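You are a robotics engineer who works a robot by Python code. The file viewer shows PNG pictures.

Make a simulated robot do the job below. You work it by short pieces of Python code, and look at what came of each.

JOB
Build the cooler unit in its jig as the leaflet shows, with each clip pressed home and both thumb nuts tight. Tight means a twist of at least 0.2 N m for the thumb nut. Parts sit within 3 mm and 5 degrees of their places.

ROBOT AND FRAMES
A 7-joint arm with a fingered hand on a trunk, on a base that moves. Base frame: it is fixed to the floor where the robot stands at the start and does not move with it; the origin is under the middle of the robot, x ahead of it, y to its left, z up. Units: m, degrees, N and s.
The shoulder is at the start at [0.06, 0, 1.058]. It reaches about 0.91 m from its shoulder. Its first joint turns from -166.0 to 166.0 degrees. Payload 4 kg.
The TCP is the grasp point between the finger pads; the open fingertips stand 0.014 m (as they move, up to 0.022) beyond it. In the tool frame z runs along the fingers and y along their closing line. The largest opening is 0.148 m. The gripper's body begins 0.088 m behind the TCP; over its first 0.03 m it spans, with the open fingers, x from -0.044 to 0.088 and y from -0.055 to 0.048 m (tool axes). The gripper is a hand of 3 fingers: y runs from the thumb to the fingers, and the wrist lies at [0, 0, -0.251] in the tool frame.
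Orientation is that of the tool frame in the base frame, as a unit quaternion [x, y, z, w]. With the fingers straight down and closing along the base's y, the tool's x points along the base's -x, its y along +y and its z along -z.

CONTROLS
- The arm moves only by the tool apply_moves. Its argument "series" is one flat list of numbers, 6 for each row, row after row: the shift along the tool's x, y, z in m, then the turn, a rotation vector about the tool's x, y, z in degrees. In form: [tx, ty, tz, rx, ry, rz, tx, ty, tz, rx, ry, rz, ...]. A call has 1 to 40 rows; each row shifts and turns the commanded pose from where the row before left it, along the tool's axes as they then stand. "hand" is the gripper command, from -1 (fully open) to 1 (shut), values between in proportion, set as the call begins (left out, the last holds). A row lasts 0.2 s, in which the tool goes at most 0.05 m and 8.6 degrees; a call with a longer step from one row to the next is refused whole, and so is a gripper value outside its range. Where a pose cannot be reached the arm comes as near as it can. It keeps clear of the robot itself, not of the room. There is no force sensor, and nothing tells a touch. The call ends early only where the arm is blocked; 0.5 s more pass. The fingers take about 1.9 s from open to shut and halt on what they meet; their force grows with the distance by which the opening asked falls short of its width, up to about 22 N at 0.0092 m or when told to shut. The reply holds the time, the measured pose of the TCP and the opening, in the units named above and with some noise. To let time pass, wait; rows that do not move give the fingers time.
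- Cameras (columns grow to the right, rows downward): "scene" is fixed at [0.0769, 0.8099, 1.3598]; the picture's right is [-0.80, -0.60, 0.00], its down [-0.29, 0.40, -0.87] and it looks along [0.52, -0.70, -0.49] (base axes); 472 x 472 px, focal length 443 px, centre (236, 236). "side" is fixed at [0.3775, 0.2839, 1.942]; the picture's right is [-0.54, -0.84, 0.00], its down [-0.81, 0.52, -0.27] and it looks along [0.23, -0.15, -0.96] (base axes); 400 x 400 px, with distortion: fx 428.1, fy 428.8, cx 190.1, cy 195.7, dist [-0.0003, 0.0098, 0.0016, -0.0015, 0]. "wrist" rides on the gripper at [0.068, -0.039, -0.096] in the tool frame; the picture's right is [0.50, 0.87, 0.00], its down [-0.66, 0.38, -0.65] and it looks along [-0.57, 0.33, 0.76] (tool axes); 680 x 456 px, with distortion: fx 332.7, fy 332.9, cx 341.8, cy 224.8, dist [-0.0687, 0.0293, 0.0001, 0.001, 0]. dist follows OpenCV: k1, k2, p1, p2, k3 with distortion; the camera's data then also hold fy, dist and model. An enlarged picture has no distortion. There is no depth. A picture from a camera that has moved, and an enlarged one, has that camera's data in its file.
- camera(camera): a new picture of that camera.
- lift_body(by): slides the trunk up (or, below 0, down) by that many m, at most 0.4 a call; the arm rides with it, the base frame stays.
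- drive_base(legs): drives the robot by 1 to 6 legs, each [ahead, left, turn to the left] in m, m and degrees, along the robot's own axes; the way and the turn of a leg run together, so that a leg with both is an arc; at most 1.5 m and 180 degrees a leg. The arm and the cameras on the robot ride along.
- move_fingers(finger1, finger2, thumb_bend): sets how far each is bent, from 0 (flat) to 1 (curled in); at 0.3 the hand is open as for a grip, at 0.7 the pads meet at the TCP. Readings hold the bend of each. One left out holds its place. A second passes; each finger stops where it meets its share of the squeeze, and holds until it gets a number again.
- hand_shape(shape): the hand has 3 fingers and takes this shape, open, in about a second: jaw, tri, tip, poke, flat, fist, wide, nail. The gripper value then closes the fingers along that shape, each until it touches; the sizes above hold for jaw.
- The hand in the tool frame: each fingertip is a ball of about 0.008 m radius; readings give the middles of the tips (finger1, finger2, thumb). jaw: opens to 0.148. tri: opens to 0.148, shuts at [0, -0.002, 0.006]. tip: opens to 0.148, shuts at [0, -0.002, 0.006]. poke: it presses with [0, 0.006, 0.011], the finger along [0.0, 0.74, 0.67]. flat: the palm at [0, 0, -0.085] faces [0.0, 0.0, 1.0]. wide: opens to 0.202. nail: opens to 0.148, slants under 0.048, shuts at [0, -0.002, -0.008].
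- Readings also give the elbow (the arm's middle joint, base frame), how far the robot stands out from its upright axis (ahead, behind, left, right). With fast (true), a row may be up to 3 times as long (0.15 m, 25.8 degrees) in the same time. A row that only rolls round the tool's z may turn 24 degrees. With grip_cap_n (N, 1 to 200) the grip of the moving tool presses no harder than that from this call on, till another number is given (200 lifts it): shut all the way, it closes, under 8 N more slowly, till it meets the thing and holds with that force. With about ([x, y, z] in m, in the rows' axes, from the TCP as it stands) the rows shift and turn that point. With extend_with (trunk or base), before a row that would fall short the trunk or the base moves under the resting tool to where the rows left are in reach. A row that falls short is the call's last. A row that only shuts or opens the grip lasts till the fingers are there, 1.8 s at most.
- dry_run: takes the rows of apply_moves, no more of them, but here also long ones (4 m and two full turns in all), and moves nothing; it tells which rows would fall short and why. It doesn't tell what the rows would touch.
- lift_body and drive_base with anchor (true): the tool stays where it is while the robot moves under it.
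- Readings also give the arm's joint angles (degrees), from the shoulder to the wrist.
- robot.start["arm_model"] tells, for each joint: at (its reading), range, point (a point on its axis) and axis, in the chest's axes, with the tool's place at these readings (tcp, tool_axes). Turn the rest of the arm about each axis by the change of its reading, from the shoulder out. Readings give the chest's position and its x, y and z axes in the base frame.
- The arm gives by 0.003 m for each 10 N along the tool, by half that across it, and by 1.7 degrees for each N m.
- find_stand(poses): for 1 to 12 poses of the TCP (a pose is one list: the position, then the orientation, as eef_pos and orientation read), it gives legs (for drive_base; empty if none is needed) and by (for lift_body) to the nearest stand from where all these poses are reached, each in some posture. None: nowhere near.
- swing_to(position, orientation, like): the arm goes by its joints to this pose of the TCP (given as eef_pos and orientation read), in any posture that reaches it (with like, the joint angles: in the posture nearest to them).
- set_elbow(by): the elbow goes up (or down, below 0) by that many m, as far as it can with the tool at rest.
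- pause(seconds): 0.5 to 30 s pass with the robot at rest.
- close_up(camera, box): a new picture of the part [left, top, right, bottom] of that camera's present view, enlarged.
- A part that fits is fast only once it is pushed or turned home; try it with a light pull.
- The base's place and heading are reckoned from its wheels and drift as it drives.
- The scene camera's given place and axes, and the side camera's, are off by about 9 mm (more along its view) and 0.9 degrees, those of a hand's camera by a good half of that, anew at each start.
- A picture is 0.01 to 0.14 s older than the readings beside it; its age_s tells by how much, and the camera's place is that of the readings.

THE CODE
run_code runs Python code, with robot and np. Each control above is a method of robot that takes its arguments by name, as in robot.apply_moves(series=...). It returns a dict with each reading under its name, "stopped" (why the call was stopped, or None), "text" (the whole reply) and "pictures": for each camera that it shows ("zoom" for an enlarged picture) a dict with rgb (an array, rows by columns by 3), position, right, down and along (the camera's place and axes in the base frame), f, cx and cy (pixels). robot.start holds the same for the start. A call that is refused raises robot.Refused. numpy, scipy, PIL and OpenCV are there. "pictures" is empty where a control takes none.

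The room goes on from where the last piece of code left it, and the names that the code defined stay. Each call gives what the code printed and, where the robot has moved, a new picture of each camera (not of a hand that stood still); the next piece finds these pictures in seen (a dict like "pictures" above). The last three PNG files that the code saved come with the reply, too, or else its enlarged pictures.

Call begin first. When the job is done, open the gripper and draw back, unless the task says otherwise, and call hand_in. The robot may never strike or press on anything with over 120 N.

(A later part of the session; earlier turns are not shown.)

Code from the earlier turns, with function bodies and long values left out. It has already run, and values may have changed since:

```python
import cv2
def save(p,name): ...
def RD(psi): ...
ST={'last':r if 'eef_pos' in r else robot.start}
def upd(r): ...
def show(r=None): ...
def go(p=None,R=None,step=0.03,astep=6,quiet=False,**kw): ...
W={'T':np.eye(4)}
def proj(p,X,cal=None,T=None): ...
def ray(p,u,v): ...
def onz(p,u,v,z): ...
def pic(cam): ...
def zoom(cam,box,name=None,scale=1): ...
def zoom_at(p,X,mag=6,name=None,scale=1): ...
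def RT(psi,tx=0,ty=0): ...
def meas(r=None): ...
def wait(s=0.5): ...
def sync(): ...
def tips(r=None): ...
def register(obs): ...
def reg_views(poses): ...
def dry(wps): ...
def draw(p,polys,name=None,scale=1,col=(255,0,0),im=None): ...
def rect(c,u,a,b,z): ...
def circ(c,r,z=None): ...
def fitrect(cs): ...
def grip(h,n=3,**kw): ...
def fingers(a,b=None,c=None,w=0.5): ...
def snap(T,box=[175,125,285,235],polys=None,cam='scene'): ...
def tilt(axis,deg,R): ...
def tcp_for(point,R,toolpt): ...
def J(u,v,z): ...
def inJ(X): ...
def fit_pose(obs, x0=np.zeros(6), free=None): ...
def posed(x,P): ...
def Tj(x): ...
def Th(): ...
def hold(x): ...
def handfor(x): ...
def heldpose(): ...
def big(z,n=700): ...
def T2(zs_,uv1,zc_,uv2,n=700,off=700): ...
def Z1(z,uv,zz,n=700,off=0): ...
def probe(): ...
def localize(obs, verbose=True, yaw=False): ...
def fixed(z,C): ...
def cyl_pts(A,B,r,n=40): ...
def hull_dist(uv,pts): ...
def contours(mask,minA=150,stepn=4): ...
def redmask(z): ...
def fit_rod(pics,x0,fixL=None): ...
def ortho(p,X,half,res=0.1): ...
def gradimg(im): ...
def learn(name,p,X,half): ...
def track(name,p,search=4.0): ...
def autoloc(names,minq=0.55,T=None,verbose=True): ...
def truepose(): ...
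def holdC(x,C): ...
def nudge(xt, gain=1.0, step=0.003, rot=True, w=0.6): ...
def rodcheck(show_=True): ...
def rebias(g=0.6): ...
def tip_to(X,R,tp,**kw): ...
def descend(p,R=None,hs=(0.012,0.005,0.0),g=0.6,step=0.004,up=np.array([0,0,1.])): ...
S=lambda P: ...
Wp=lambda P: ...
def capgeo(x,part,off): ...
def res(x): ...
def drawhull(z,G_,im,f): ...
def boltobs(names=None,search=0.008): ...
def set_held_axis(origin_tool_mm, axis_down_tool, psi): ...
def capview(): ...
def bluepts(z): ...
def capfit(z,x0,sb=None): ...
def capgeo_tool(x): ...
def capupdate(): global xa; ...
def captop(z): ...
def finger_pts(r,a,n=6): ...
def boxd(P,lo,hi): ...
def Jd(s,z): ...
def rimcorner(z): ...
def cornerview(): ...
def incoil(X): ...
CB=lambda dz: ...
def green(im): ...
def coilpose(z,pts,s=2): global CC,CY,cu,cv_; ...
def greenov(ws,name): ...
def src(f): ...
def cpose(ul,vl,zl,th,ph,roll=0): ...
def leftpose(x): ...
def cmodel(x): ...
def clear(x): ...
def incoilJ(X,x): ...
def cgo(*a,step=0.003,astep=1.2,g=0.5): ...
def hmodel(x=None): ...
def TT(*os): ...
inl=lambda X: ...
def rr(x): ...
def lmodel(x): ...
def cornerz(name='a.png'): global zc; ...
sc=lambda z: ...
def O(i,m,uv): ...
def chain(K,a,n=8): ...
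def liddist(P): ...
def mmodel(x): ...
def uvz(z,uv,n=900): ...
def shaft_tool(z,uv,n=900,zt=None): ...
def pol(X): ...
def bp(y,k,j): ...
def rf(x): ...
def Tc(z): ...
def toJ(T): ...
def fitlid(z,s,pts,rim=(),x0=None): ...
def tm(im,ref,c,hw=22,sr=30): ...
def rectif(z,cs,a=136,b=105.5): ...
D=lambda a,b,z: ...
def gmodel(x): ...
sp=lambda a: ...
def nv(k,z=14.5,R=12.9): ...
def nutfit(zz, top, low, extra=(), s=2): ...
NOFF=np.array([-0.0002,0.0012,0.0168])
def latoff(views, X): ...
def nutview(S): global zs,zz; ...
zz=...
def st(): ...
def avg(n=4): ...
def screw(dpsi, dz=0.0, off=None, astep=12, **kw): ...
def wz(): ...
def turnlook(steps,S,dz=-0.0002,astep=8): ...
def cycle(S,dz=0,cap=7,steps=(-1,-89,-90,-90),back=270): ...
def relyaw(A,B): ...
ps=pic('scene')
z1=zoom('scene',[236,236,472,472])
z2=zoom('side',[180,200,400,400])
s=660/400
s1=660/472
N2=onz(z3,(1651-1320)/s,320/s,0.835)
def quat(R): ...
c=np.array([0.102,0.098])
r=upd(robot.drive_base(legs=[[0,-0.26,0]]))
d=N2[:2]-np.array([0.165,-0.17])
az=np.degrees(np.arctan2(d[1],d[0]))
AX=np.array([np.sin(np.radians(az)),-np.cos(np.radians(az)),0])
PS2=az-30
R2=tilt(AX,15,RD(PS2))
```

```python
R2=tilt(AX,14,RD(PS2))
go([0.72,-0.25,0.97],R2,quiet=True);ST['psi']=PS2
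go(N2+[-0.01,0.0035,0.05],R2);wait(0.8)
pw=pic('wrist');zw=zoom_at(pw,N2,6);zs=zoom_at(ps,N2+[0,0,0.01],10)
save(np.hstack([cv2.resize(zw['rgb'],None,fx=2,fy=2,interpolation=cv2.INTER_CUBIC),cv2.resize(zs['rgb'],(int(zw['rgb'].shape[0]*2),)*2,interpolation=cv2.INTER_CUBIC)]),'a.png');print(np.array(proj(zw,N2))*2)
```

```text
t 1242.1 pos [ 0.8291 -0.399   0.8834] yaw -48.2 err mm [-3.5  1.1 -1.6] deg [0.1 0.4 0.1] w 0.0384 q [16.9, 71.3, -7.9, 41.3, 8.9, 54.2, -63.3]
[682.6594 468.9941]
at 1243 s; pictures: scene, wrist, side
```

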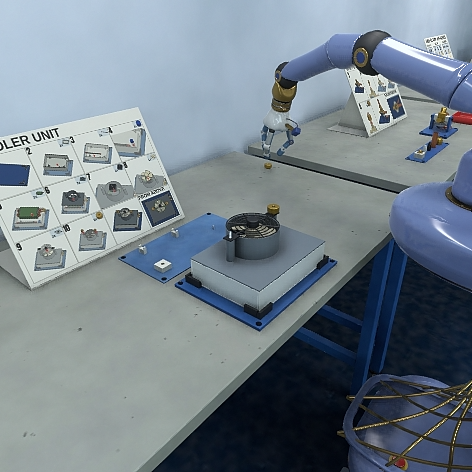

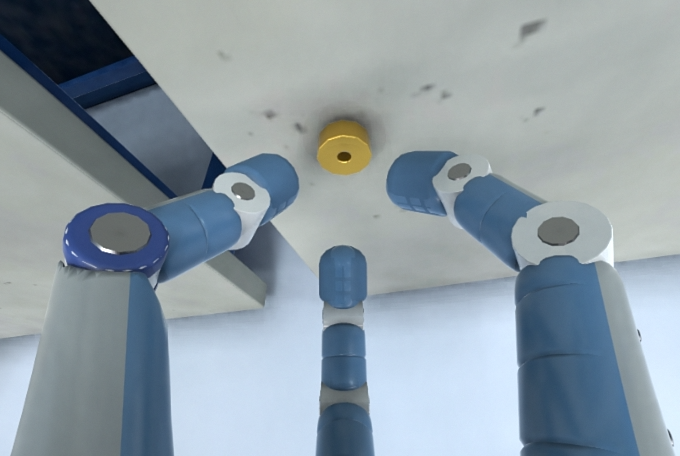

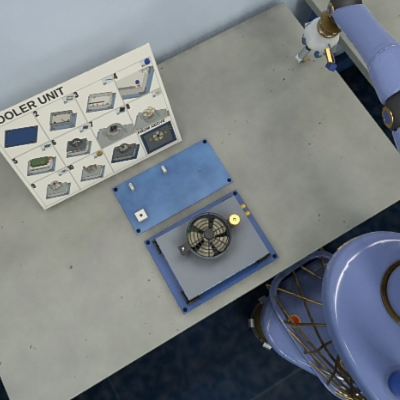

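```python
save(zw['rgb'],'b.png')
print(onz(pw,344,157,0.835), N2, meas()[0])
```

```text
[ 0.8413 -0.4035  0.835 ] [ 0.8426 -0.4036  0.835 ] [ 0.8294 -0.3989  0.8835]
at 1243 s; pictures: b.png
```

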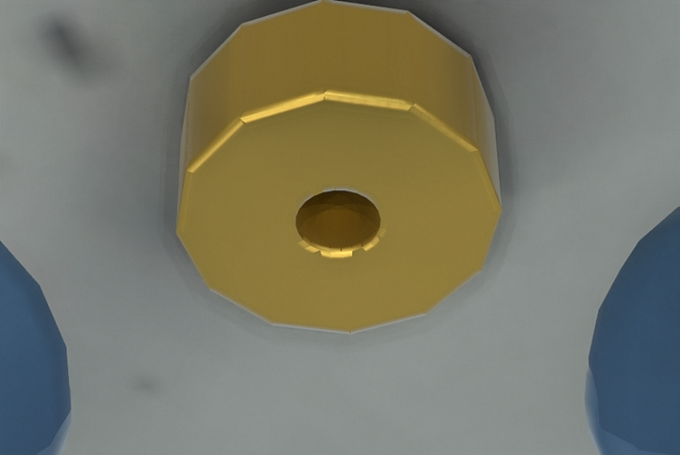

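```python
N2=onz(zw,338,220,0.835);print(N2)
er=np.array([np.cos(np.radians(az)),np.sin(np.radians(az)),0])
pg=np.r_[N2[:2],0.8392]-0.0015*er
descend(pg,R2,hs=(0.024,0.012,0.005));print(tips().round(4))
rebias();go(pg,R2,step=0.003);wait();show();print(tips().round(4))
def look2(X):
    global zz,zs
    zz=zoom('wrist',[243,140,443,274]);zs=zoom_at(ps,X,14)
    save(np.hstack([big(zs,680),cv2.resize(zz['rgb'],None,fx=680/zz['rgb'].shape[0],fy=680/zz['rgb'].shape[0],interpolation=cv2.INTER_CUBIC)[:680]]),'a.png')
look2(N2)
```

```text
[ 0.841  -0.4033  0.835 ]
t 1247.7 pos [ 0.8389 -0.4026  0.8453] yaw -48.2 err mm [-0.7  0.2  1.1] deg [ 0.2 -0.1  0.1] w 0.0384 q [17.8, 79.3, -7.5, 31.9, 8.9, 55.1, -62.8]
[[ 0.8352 -0.3774  0.8371]
 [ 0.8652 -0.4104  0.8459]
 [ 0.8213 -0.4214  0.8364]]
t 1248.5 pos [ 0.8401 -0.4054  0.8393] yaw -48.2 err mm [ 0.5 -2.6  0.1] deg [ 0.2 -0.1  0.1] w 0.0383 q [17.9, 80.6, -7.5, 30.1, 8.9, 55.5, -62.7]
t 1249.0 pos [ 0.8401 -0.4053  0.8395] yaw -48.2 err mm [ 0.5 -2.5  0.3] deg [ 0.2 -0.1  0.1] w 0.0383 q [17.9, 80.6, -7.5, 30.2, 8.9, 55.5, -62.7]
[[ 0.8364 -0.3801  0.8313]
 [ 0.8664 -0.4131  0.8401]
 [ 0.8225 -0.4241  0.8306]]
at 1249 s; pictures: scene, wrist, side, a.png
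```

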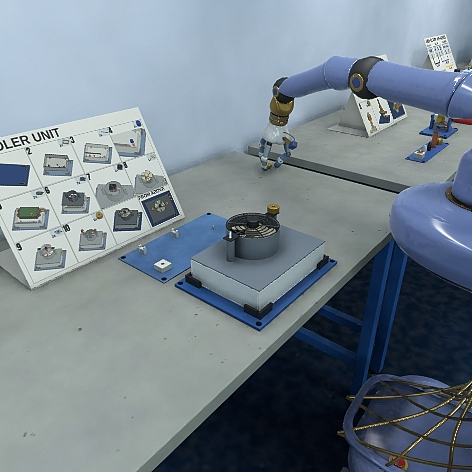

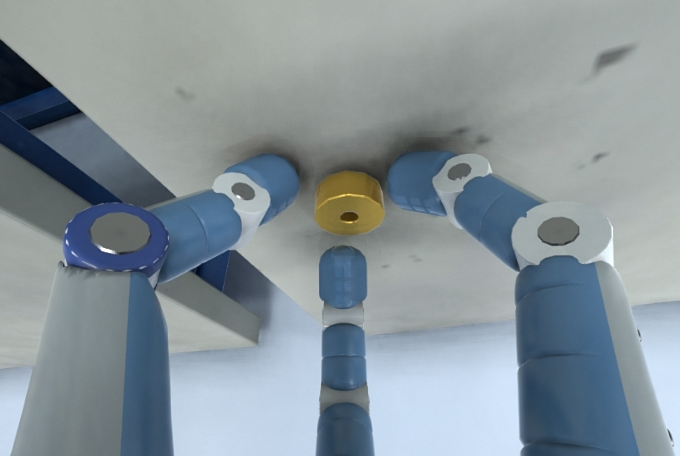

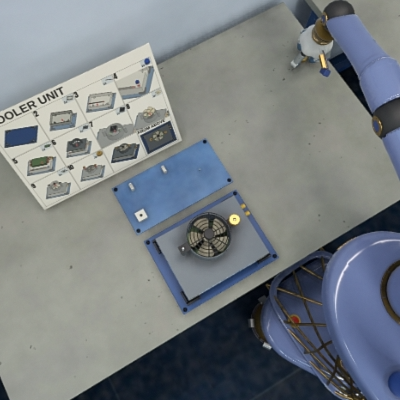

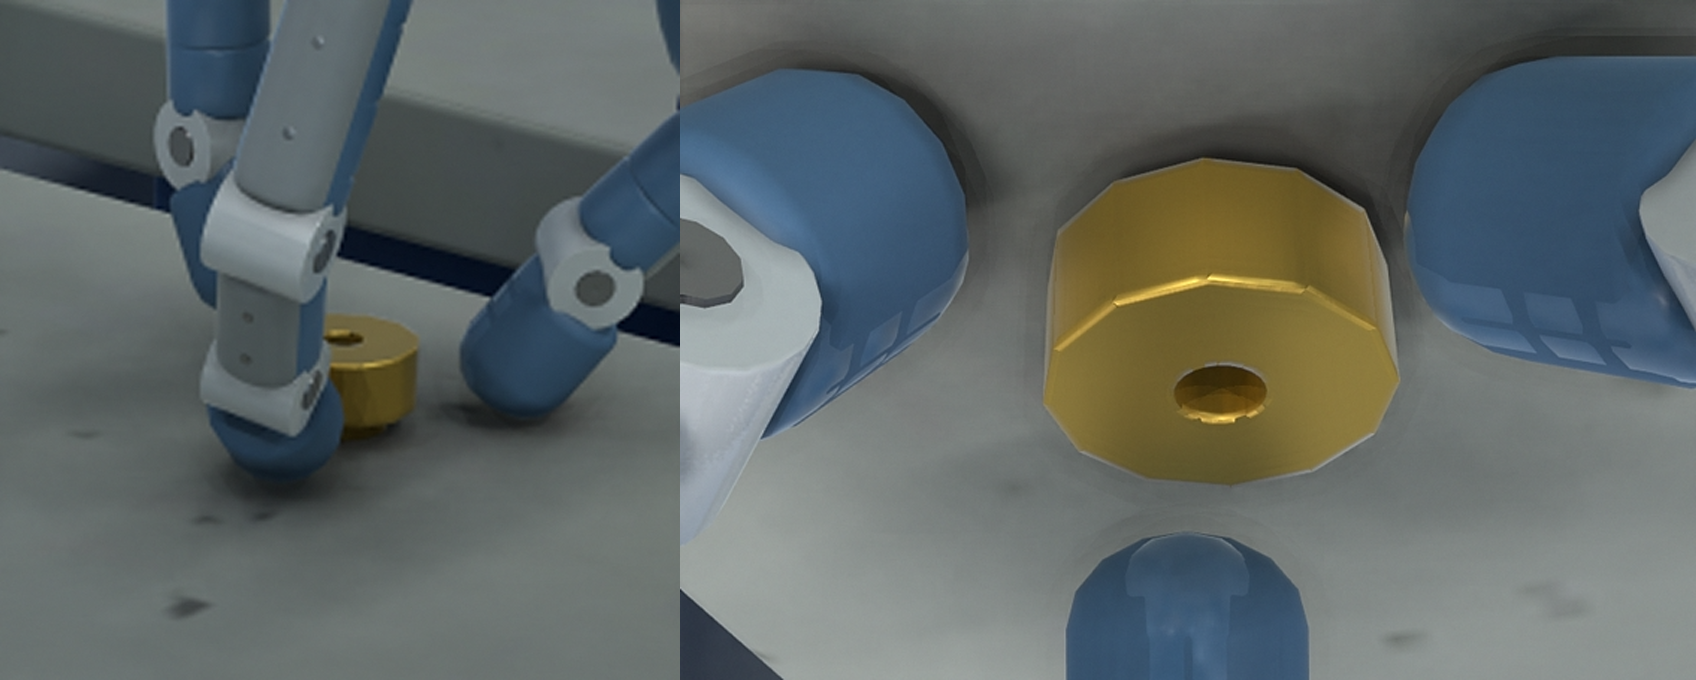

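```python
go(ST['p']+[0.0005,0.0012,-0.0006],quiet=True)
grip(1,grip_cap_n=4);show();look2(N2)
```

```text
w 0.0238 tips [[18.3, 10.1, 5.2], [-16.1, 9.6, 6.1], [-0.1, -18.8, 5.7]]
t 1252.3 pos [ 0.8408 -0.4014  0.8368] yaw -48.3 err mm [ 0.7  0.2 -1.8] deg [ 0.2 -0.2 -0. ] w 0.0238 q [17.7, 80.3, -7.5, 30.9, 8.9, 55.0, -62.6]
at 1252 s; pictures: scene, wrist, side, a.png
```

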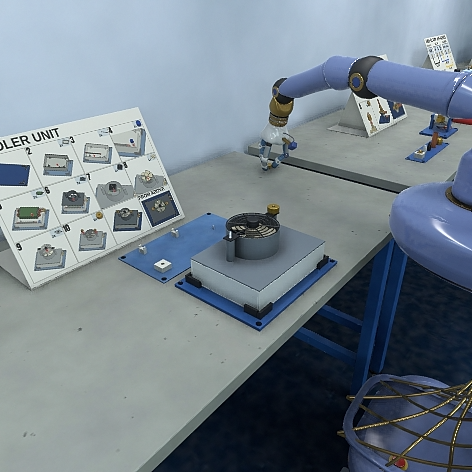

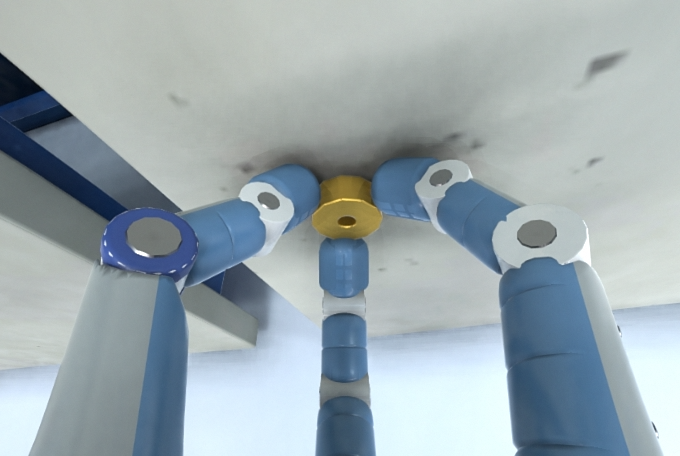

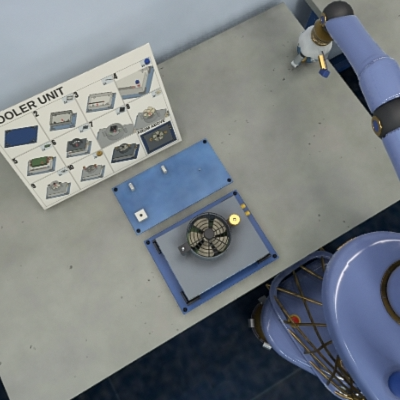

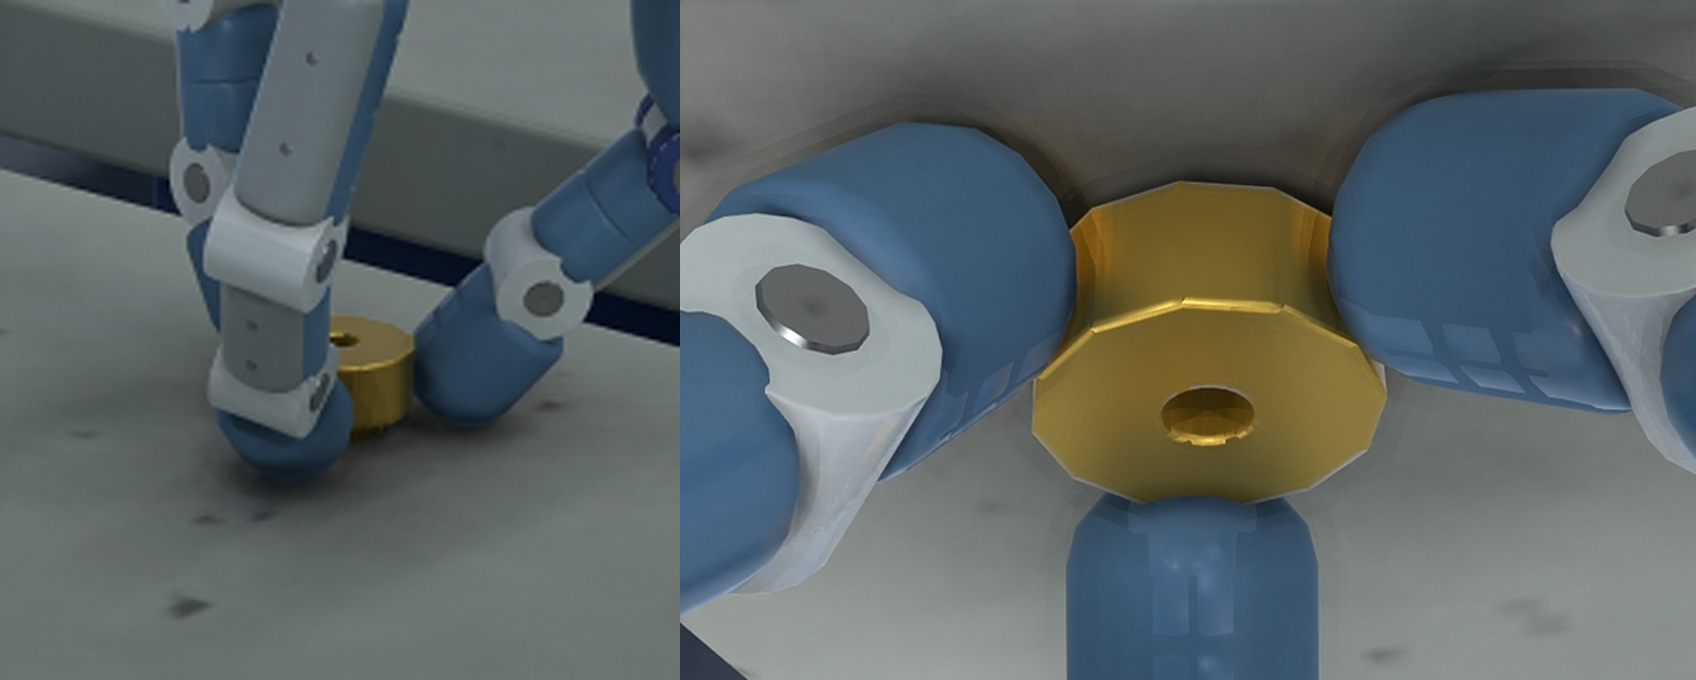

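```python
go(ST['p']+[0,0,0.005],step=0.002);
p1=ST['p'].copy();go(p1+[-0.03,0.017,0],step=0.005);look2(meas()[0]);save(cv2.imread('a.png')[:,:,::-1],'b.png')
if ST['last']['grip_width']>0.018:
    go(p1+[-0.14,0.08,0],step=0.008);look2(meas()[0])
```

```text
t 1253.7 pos [ 0.8397 -0.4029  0.8443] yaw -48.3 err mm [-0.4 -1.3  0.7] deg [ 0.2 -0.2 -0. ] w 0.0232 q [17.7, 79.4, -7.4, 31.8, 8.9, 55.0, -62.7]
t 1255.7 pos [ 0.8094 -0.3859  0.8438] yaw -48.7 err mm [-0.7 -1.3  0.2] deg [ 0.   0.2 -0.4] w 0.0232 q [14.6, 69.0, -9.8, 54.2, 12.1, 43.7, -64.6]
t 1259.4 pos [ 0.6994 -0.3212  0.8437] yaw -48.7 err mm [-0.7  0.5  0.1] deg [-0.1  0.1 -0.4] w 0.0231 q [10.3, 50.2, -7.6, 95.4, 12.3, 21.2, -65.3]
at 1259 s; pictures: scene, wrist, side, b.png, a.png
```

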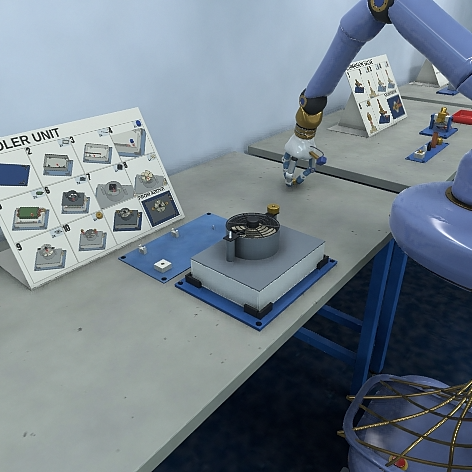

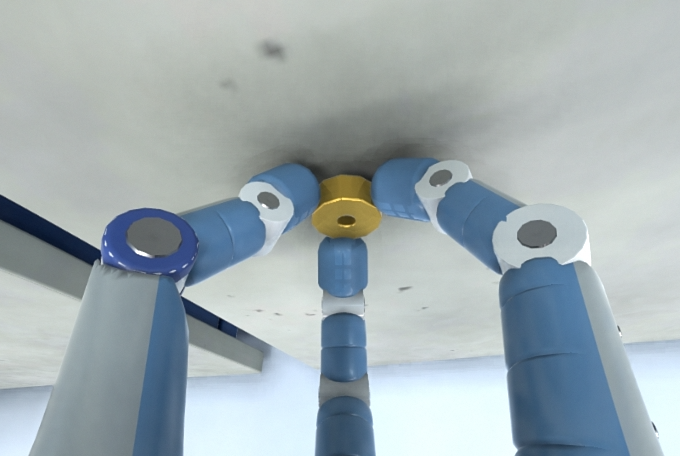

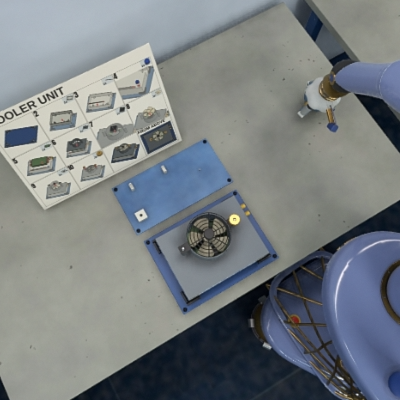

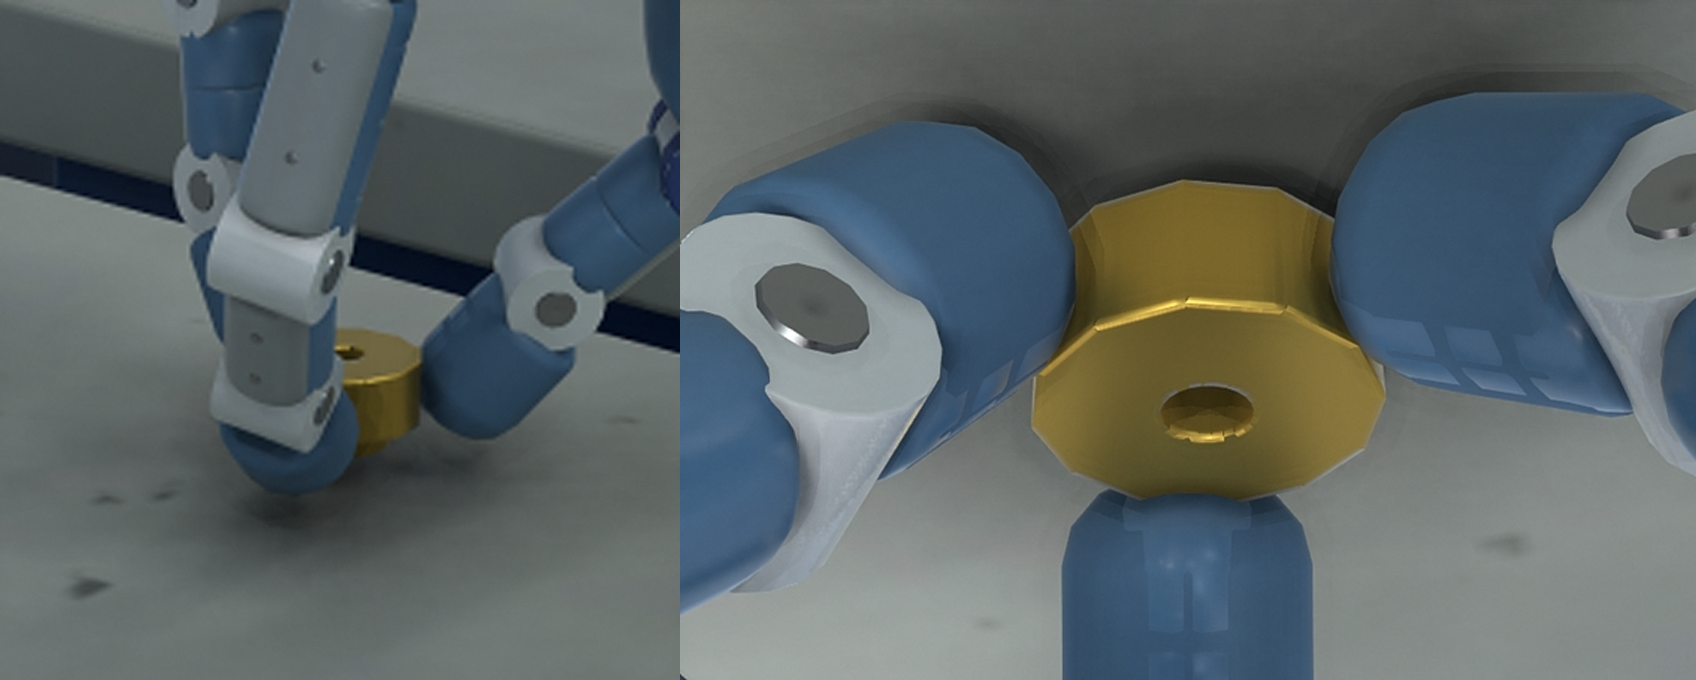

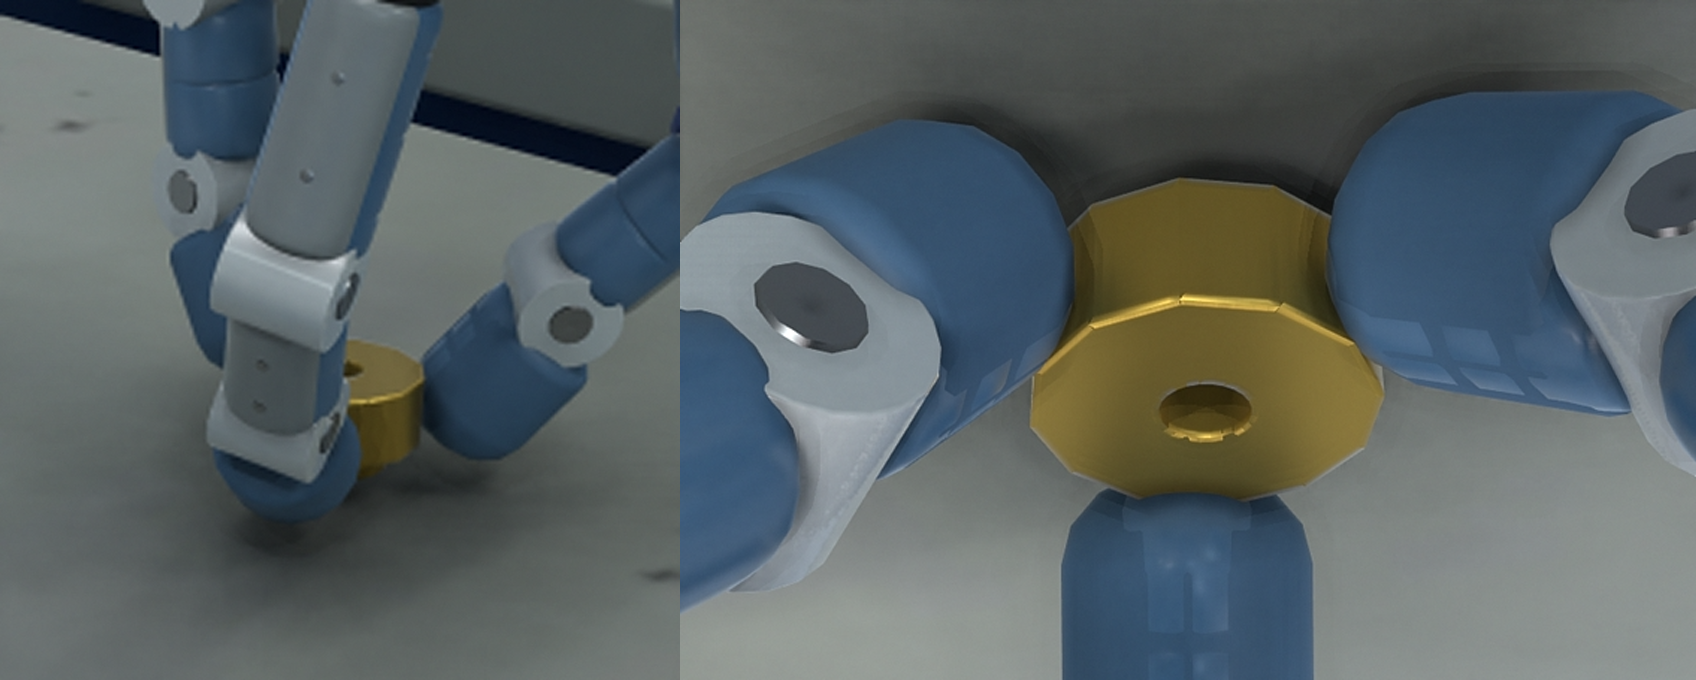

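```python
go(ST['p']+[0,0,-0.0035],step=0.002);go(ST['p']+[0,0,-0.002],step=0.001);wait()
grip(0.5,grip_cap_n=7);look2(meas()[0]);save(cv2.imread('a.png')[:,:,::-1],'b.png')
pn=meas()[0]+0.0015*er
go(ST['p']+[0,0,0.035],step=0.008,quiet=True)
go(np.r_[pn[:2],0.865],RD(-40));ST['psi']=-40;wait(0.8)
zz=zoom('wrist',[263,110,423,217]);save(zz['rgb'],'c.png');print(proj(zz,np.r_[pn[:2],0.835]))
```

```text
t 1260.1 pos [ 0.6988 -0.3207  0.8398] yaw -48.7 err mm [-1.3  1.  -0.3] deg [-0.1  0.2 -0.4] w 0.0231 q [10.3, 50.6, -7.5, 95.2, 12.3, 21.0, -65.2]
t 1261.0 pos [ 0.7006 -0.321   0.8391] yaw -48.7 err mm [0.5 0.7 1. ] deg [-0.1  0.2 -0.4] w 0.0231 q [10.3, 50.8, -7.5, 95.1, 12.3, 20.9, -65.2]
w 0.0374 tips [[22.6, 13.3, 5.5], [-22.8, 12.5, 5.8], [-0.4, -26.7, 6.6]]
t 1266.4 pos [ 0.701  -0.323   0.8663] yaw -40.3 err mm [-1.  -1.5  1.3] deg [-0.1 -0.1 -0.3] w 0.0379 q [12.2, 54.5, -6.6, 78.6, 7.2, 47.2, -70.0]
[347.5381 287.0846]
at 1267 s; pictures: scene, wrist, side, a.png, b.png, c.png
```

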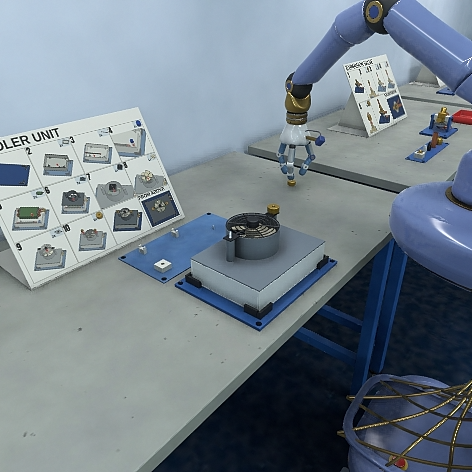

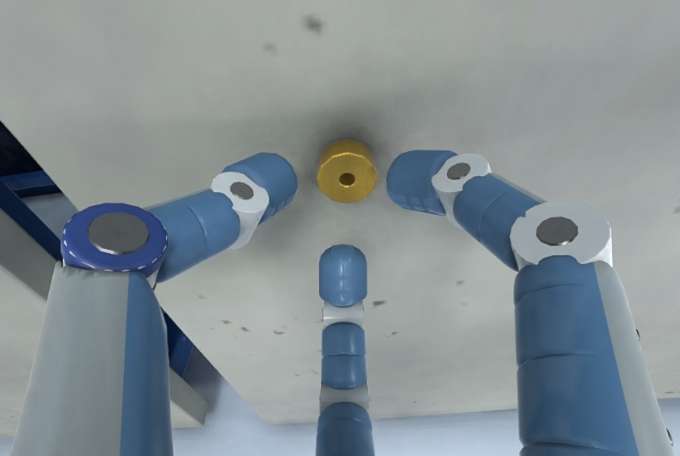

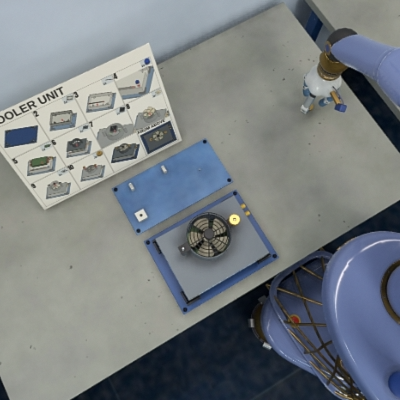

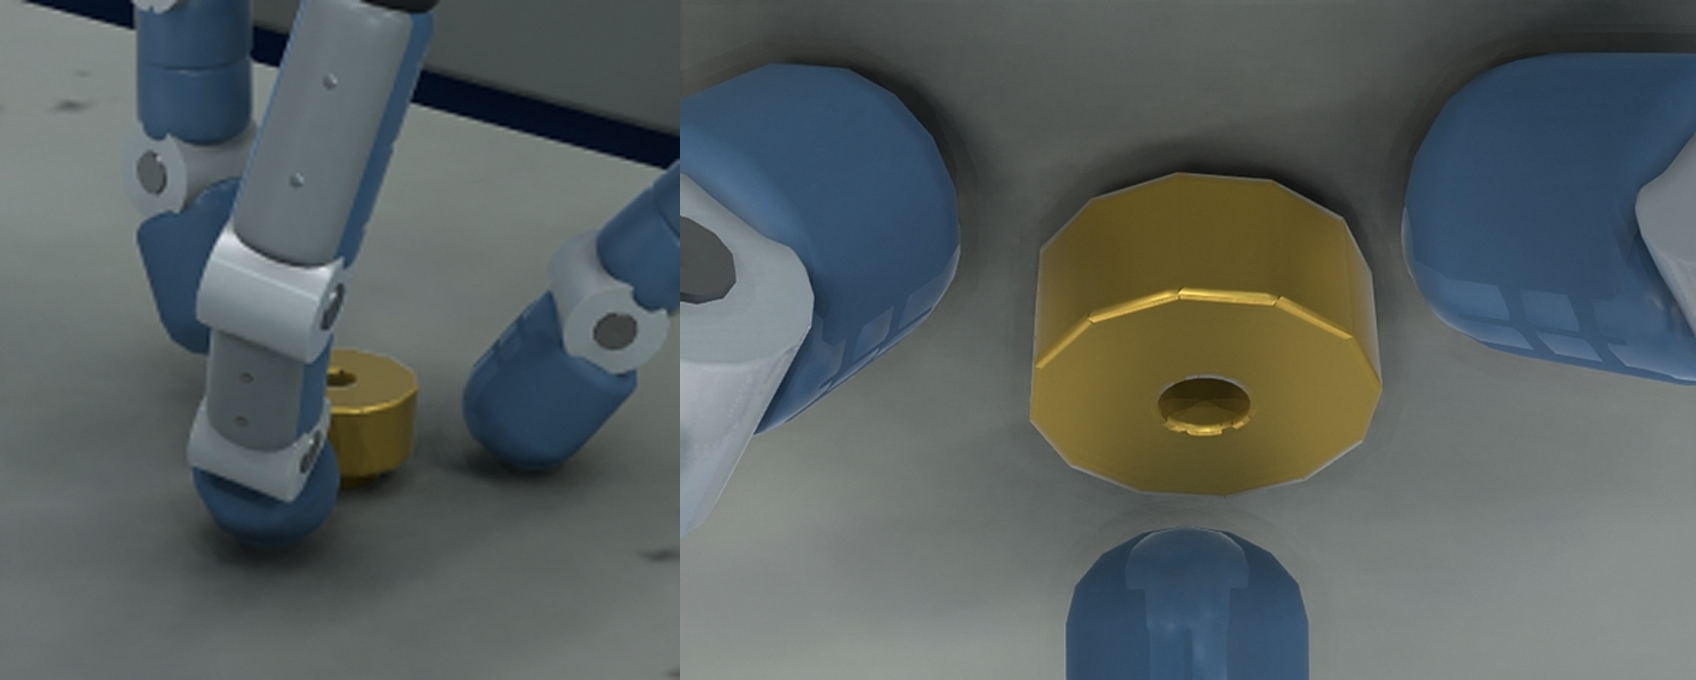

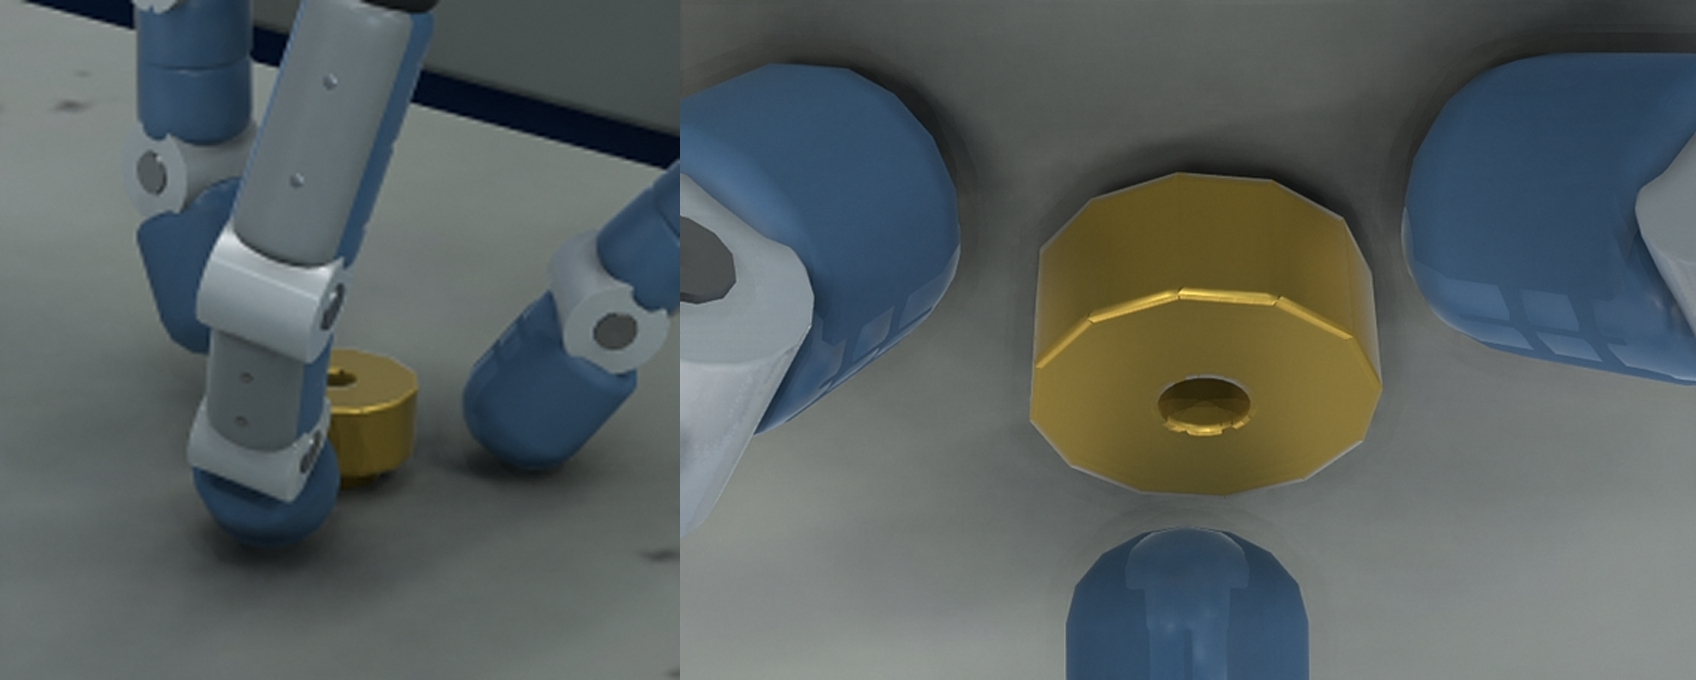

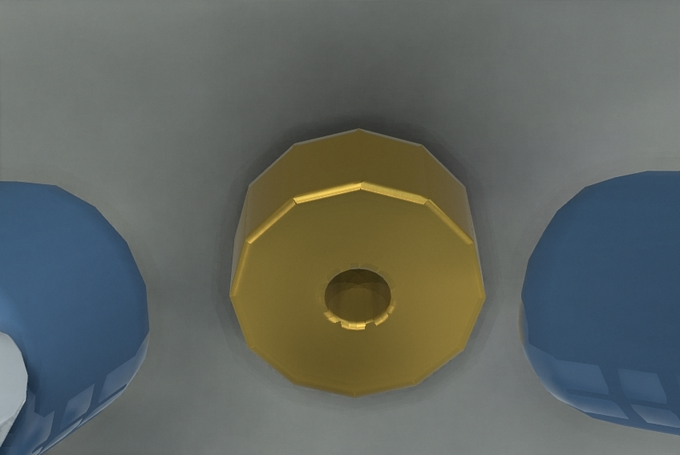

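```python
N2=onz(zz,358,295,0.835);print(N2)
R3=RD(-27);ST['psi']=-27
pg=np.r_[N2[:2],0.8362]-R3@np.array([NOFF[0],NOFF[1],0])*0.5
descend(pg,R3,hs=(0.018,0.008,0.003,0.0))
def nv2(X):
    global zz,zs
    zz=zoom('wrist',[263,120,423,250]);zs=zoom_at(ps,X,18)
    save(np.hstack([big(zs,800),cv2.resize(zz['rgb'],None,fx=800/455,fy=800/455,interpolation=cv2.INTER_CUBIC)]),'a.png')
nv2(N2)
```

```text
[ 0.7031 -0.3206  0.835 ]
t 1272.5 pos [ 0.702  -0.3225  0.8361] yaw -27.0 err mm [-0.8 -1.4 -0.1] deg [-0.1 -0.1  0. ] w 0.0379 q [14.4, 57.8, -3.1, 77.7, 3.7, 44.4, -81.0]
at 1272 s; pictures: scene, wrist, side, a.png
```

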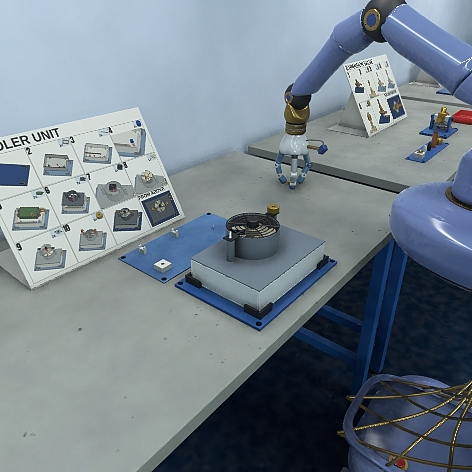

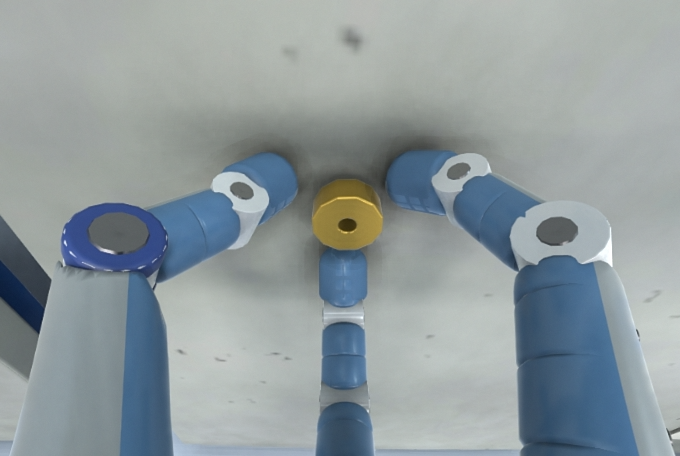

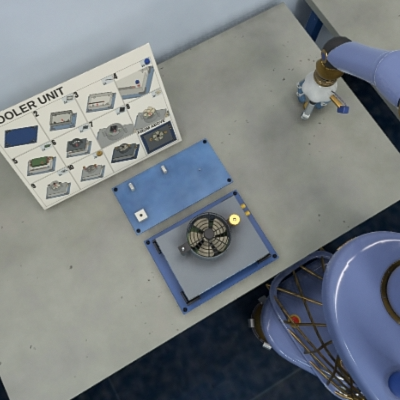

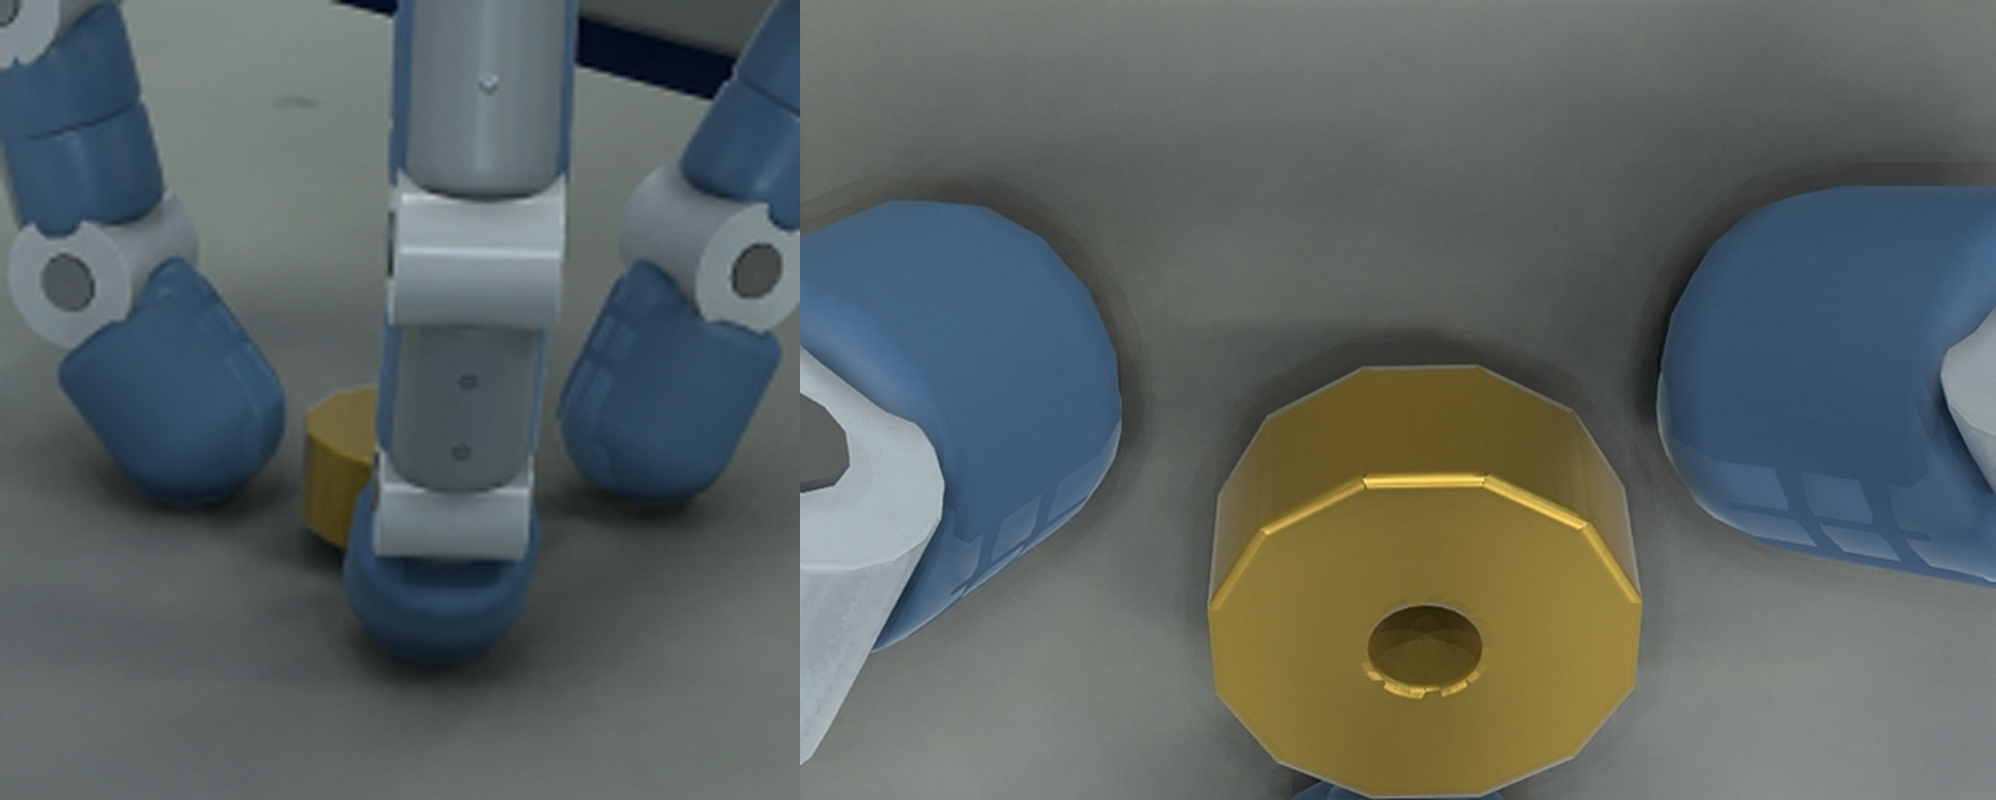

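```python
go(ST['p']+[0,0.0018,0],quiet=True);wait()
grip(1,grip_cap_n=7);nv2(N2);save(cv2.imread('a.png')[:,:,::-1],'b.png');zz0=zz
go(ST['p']+[0,0,0.024],step=0.006);wait();nv2(meas()[0]+[0,0,-0.005])
```

```text
w 0.0228 tips [[16.2, 8.8, 5.4], [-15.1, 9.0, 5.9], [-0.1, -19.0, 4.8]]
t 1277.3 pos [ 0.7024 -0.3201  0.8605] yaw -27.1 err mm [-0.4 -0.8  0.3] deg [-0.1 -0.2 -0.1] w 0.0228 q [14.3, 54.9, -3.1, 78.4, 3.4, 46.6, -80.7]
at 1278 s; pictures: scene, wrist, side, b.png, a.png
```

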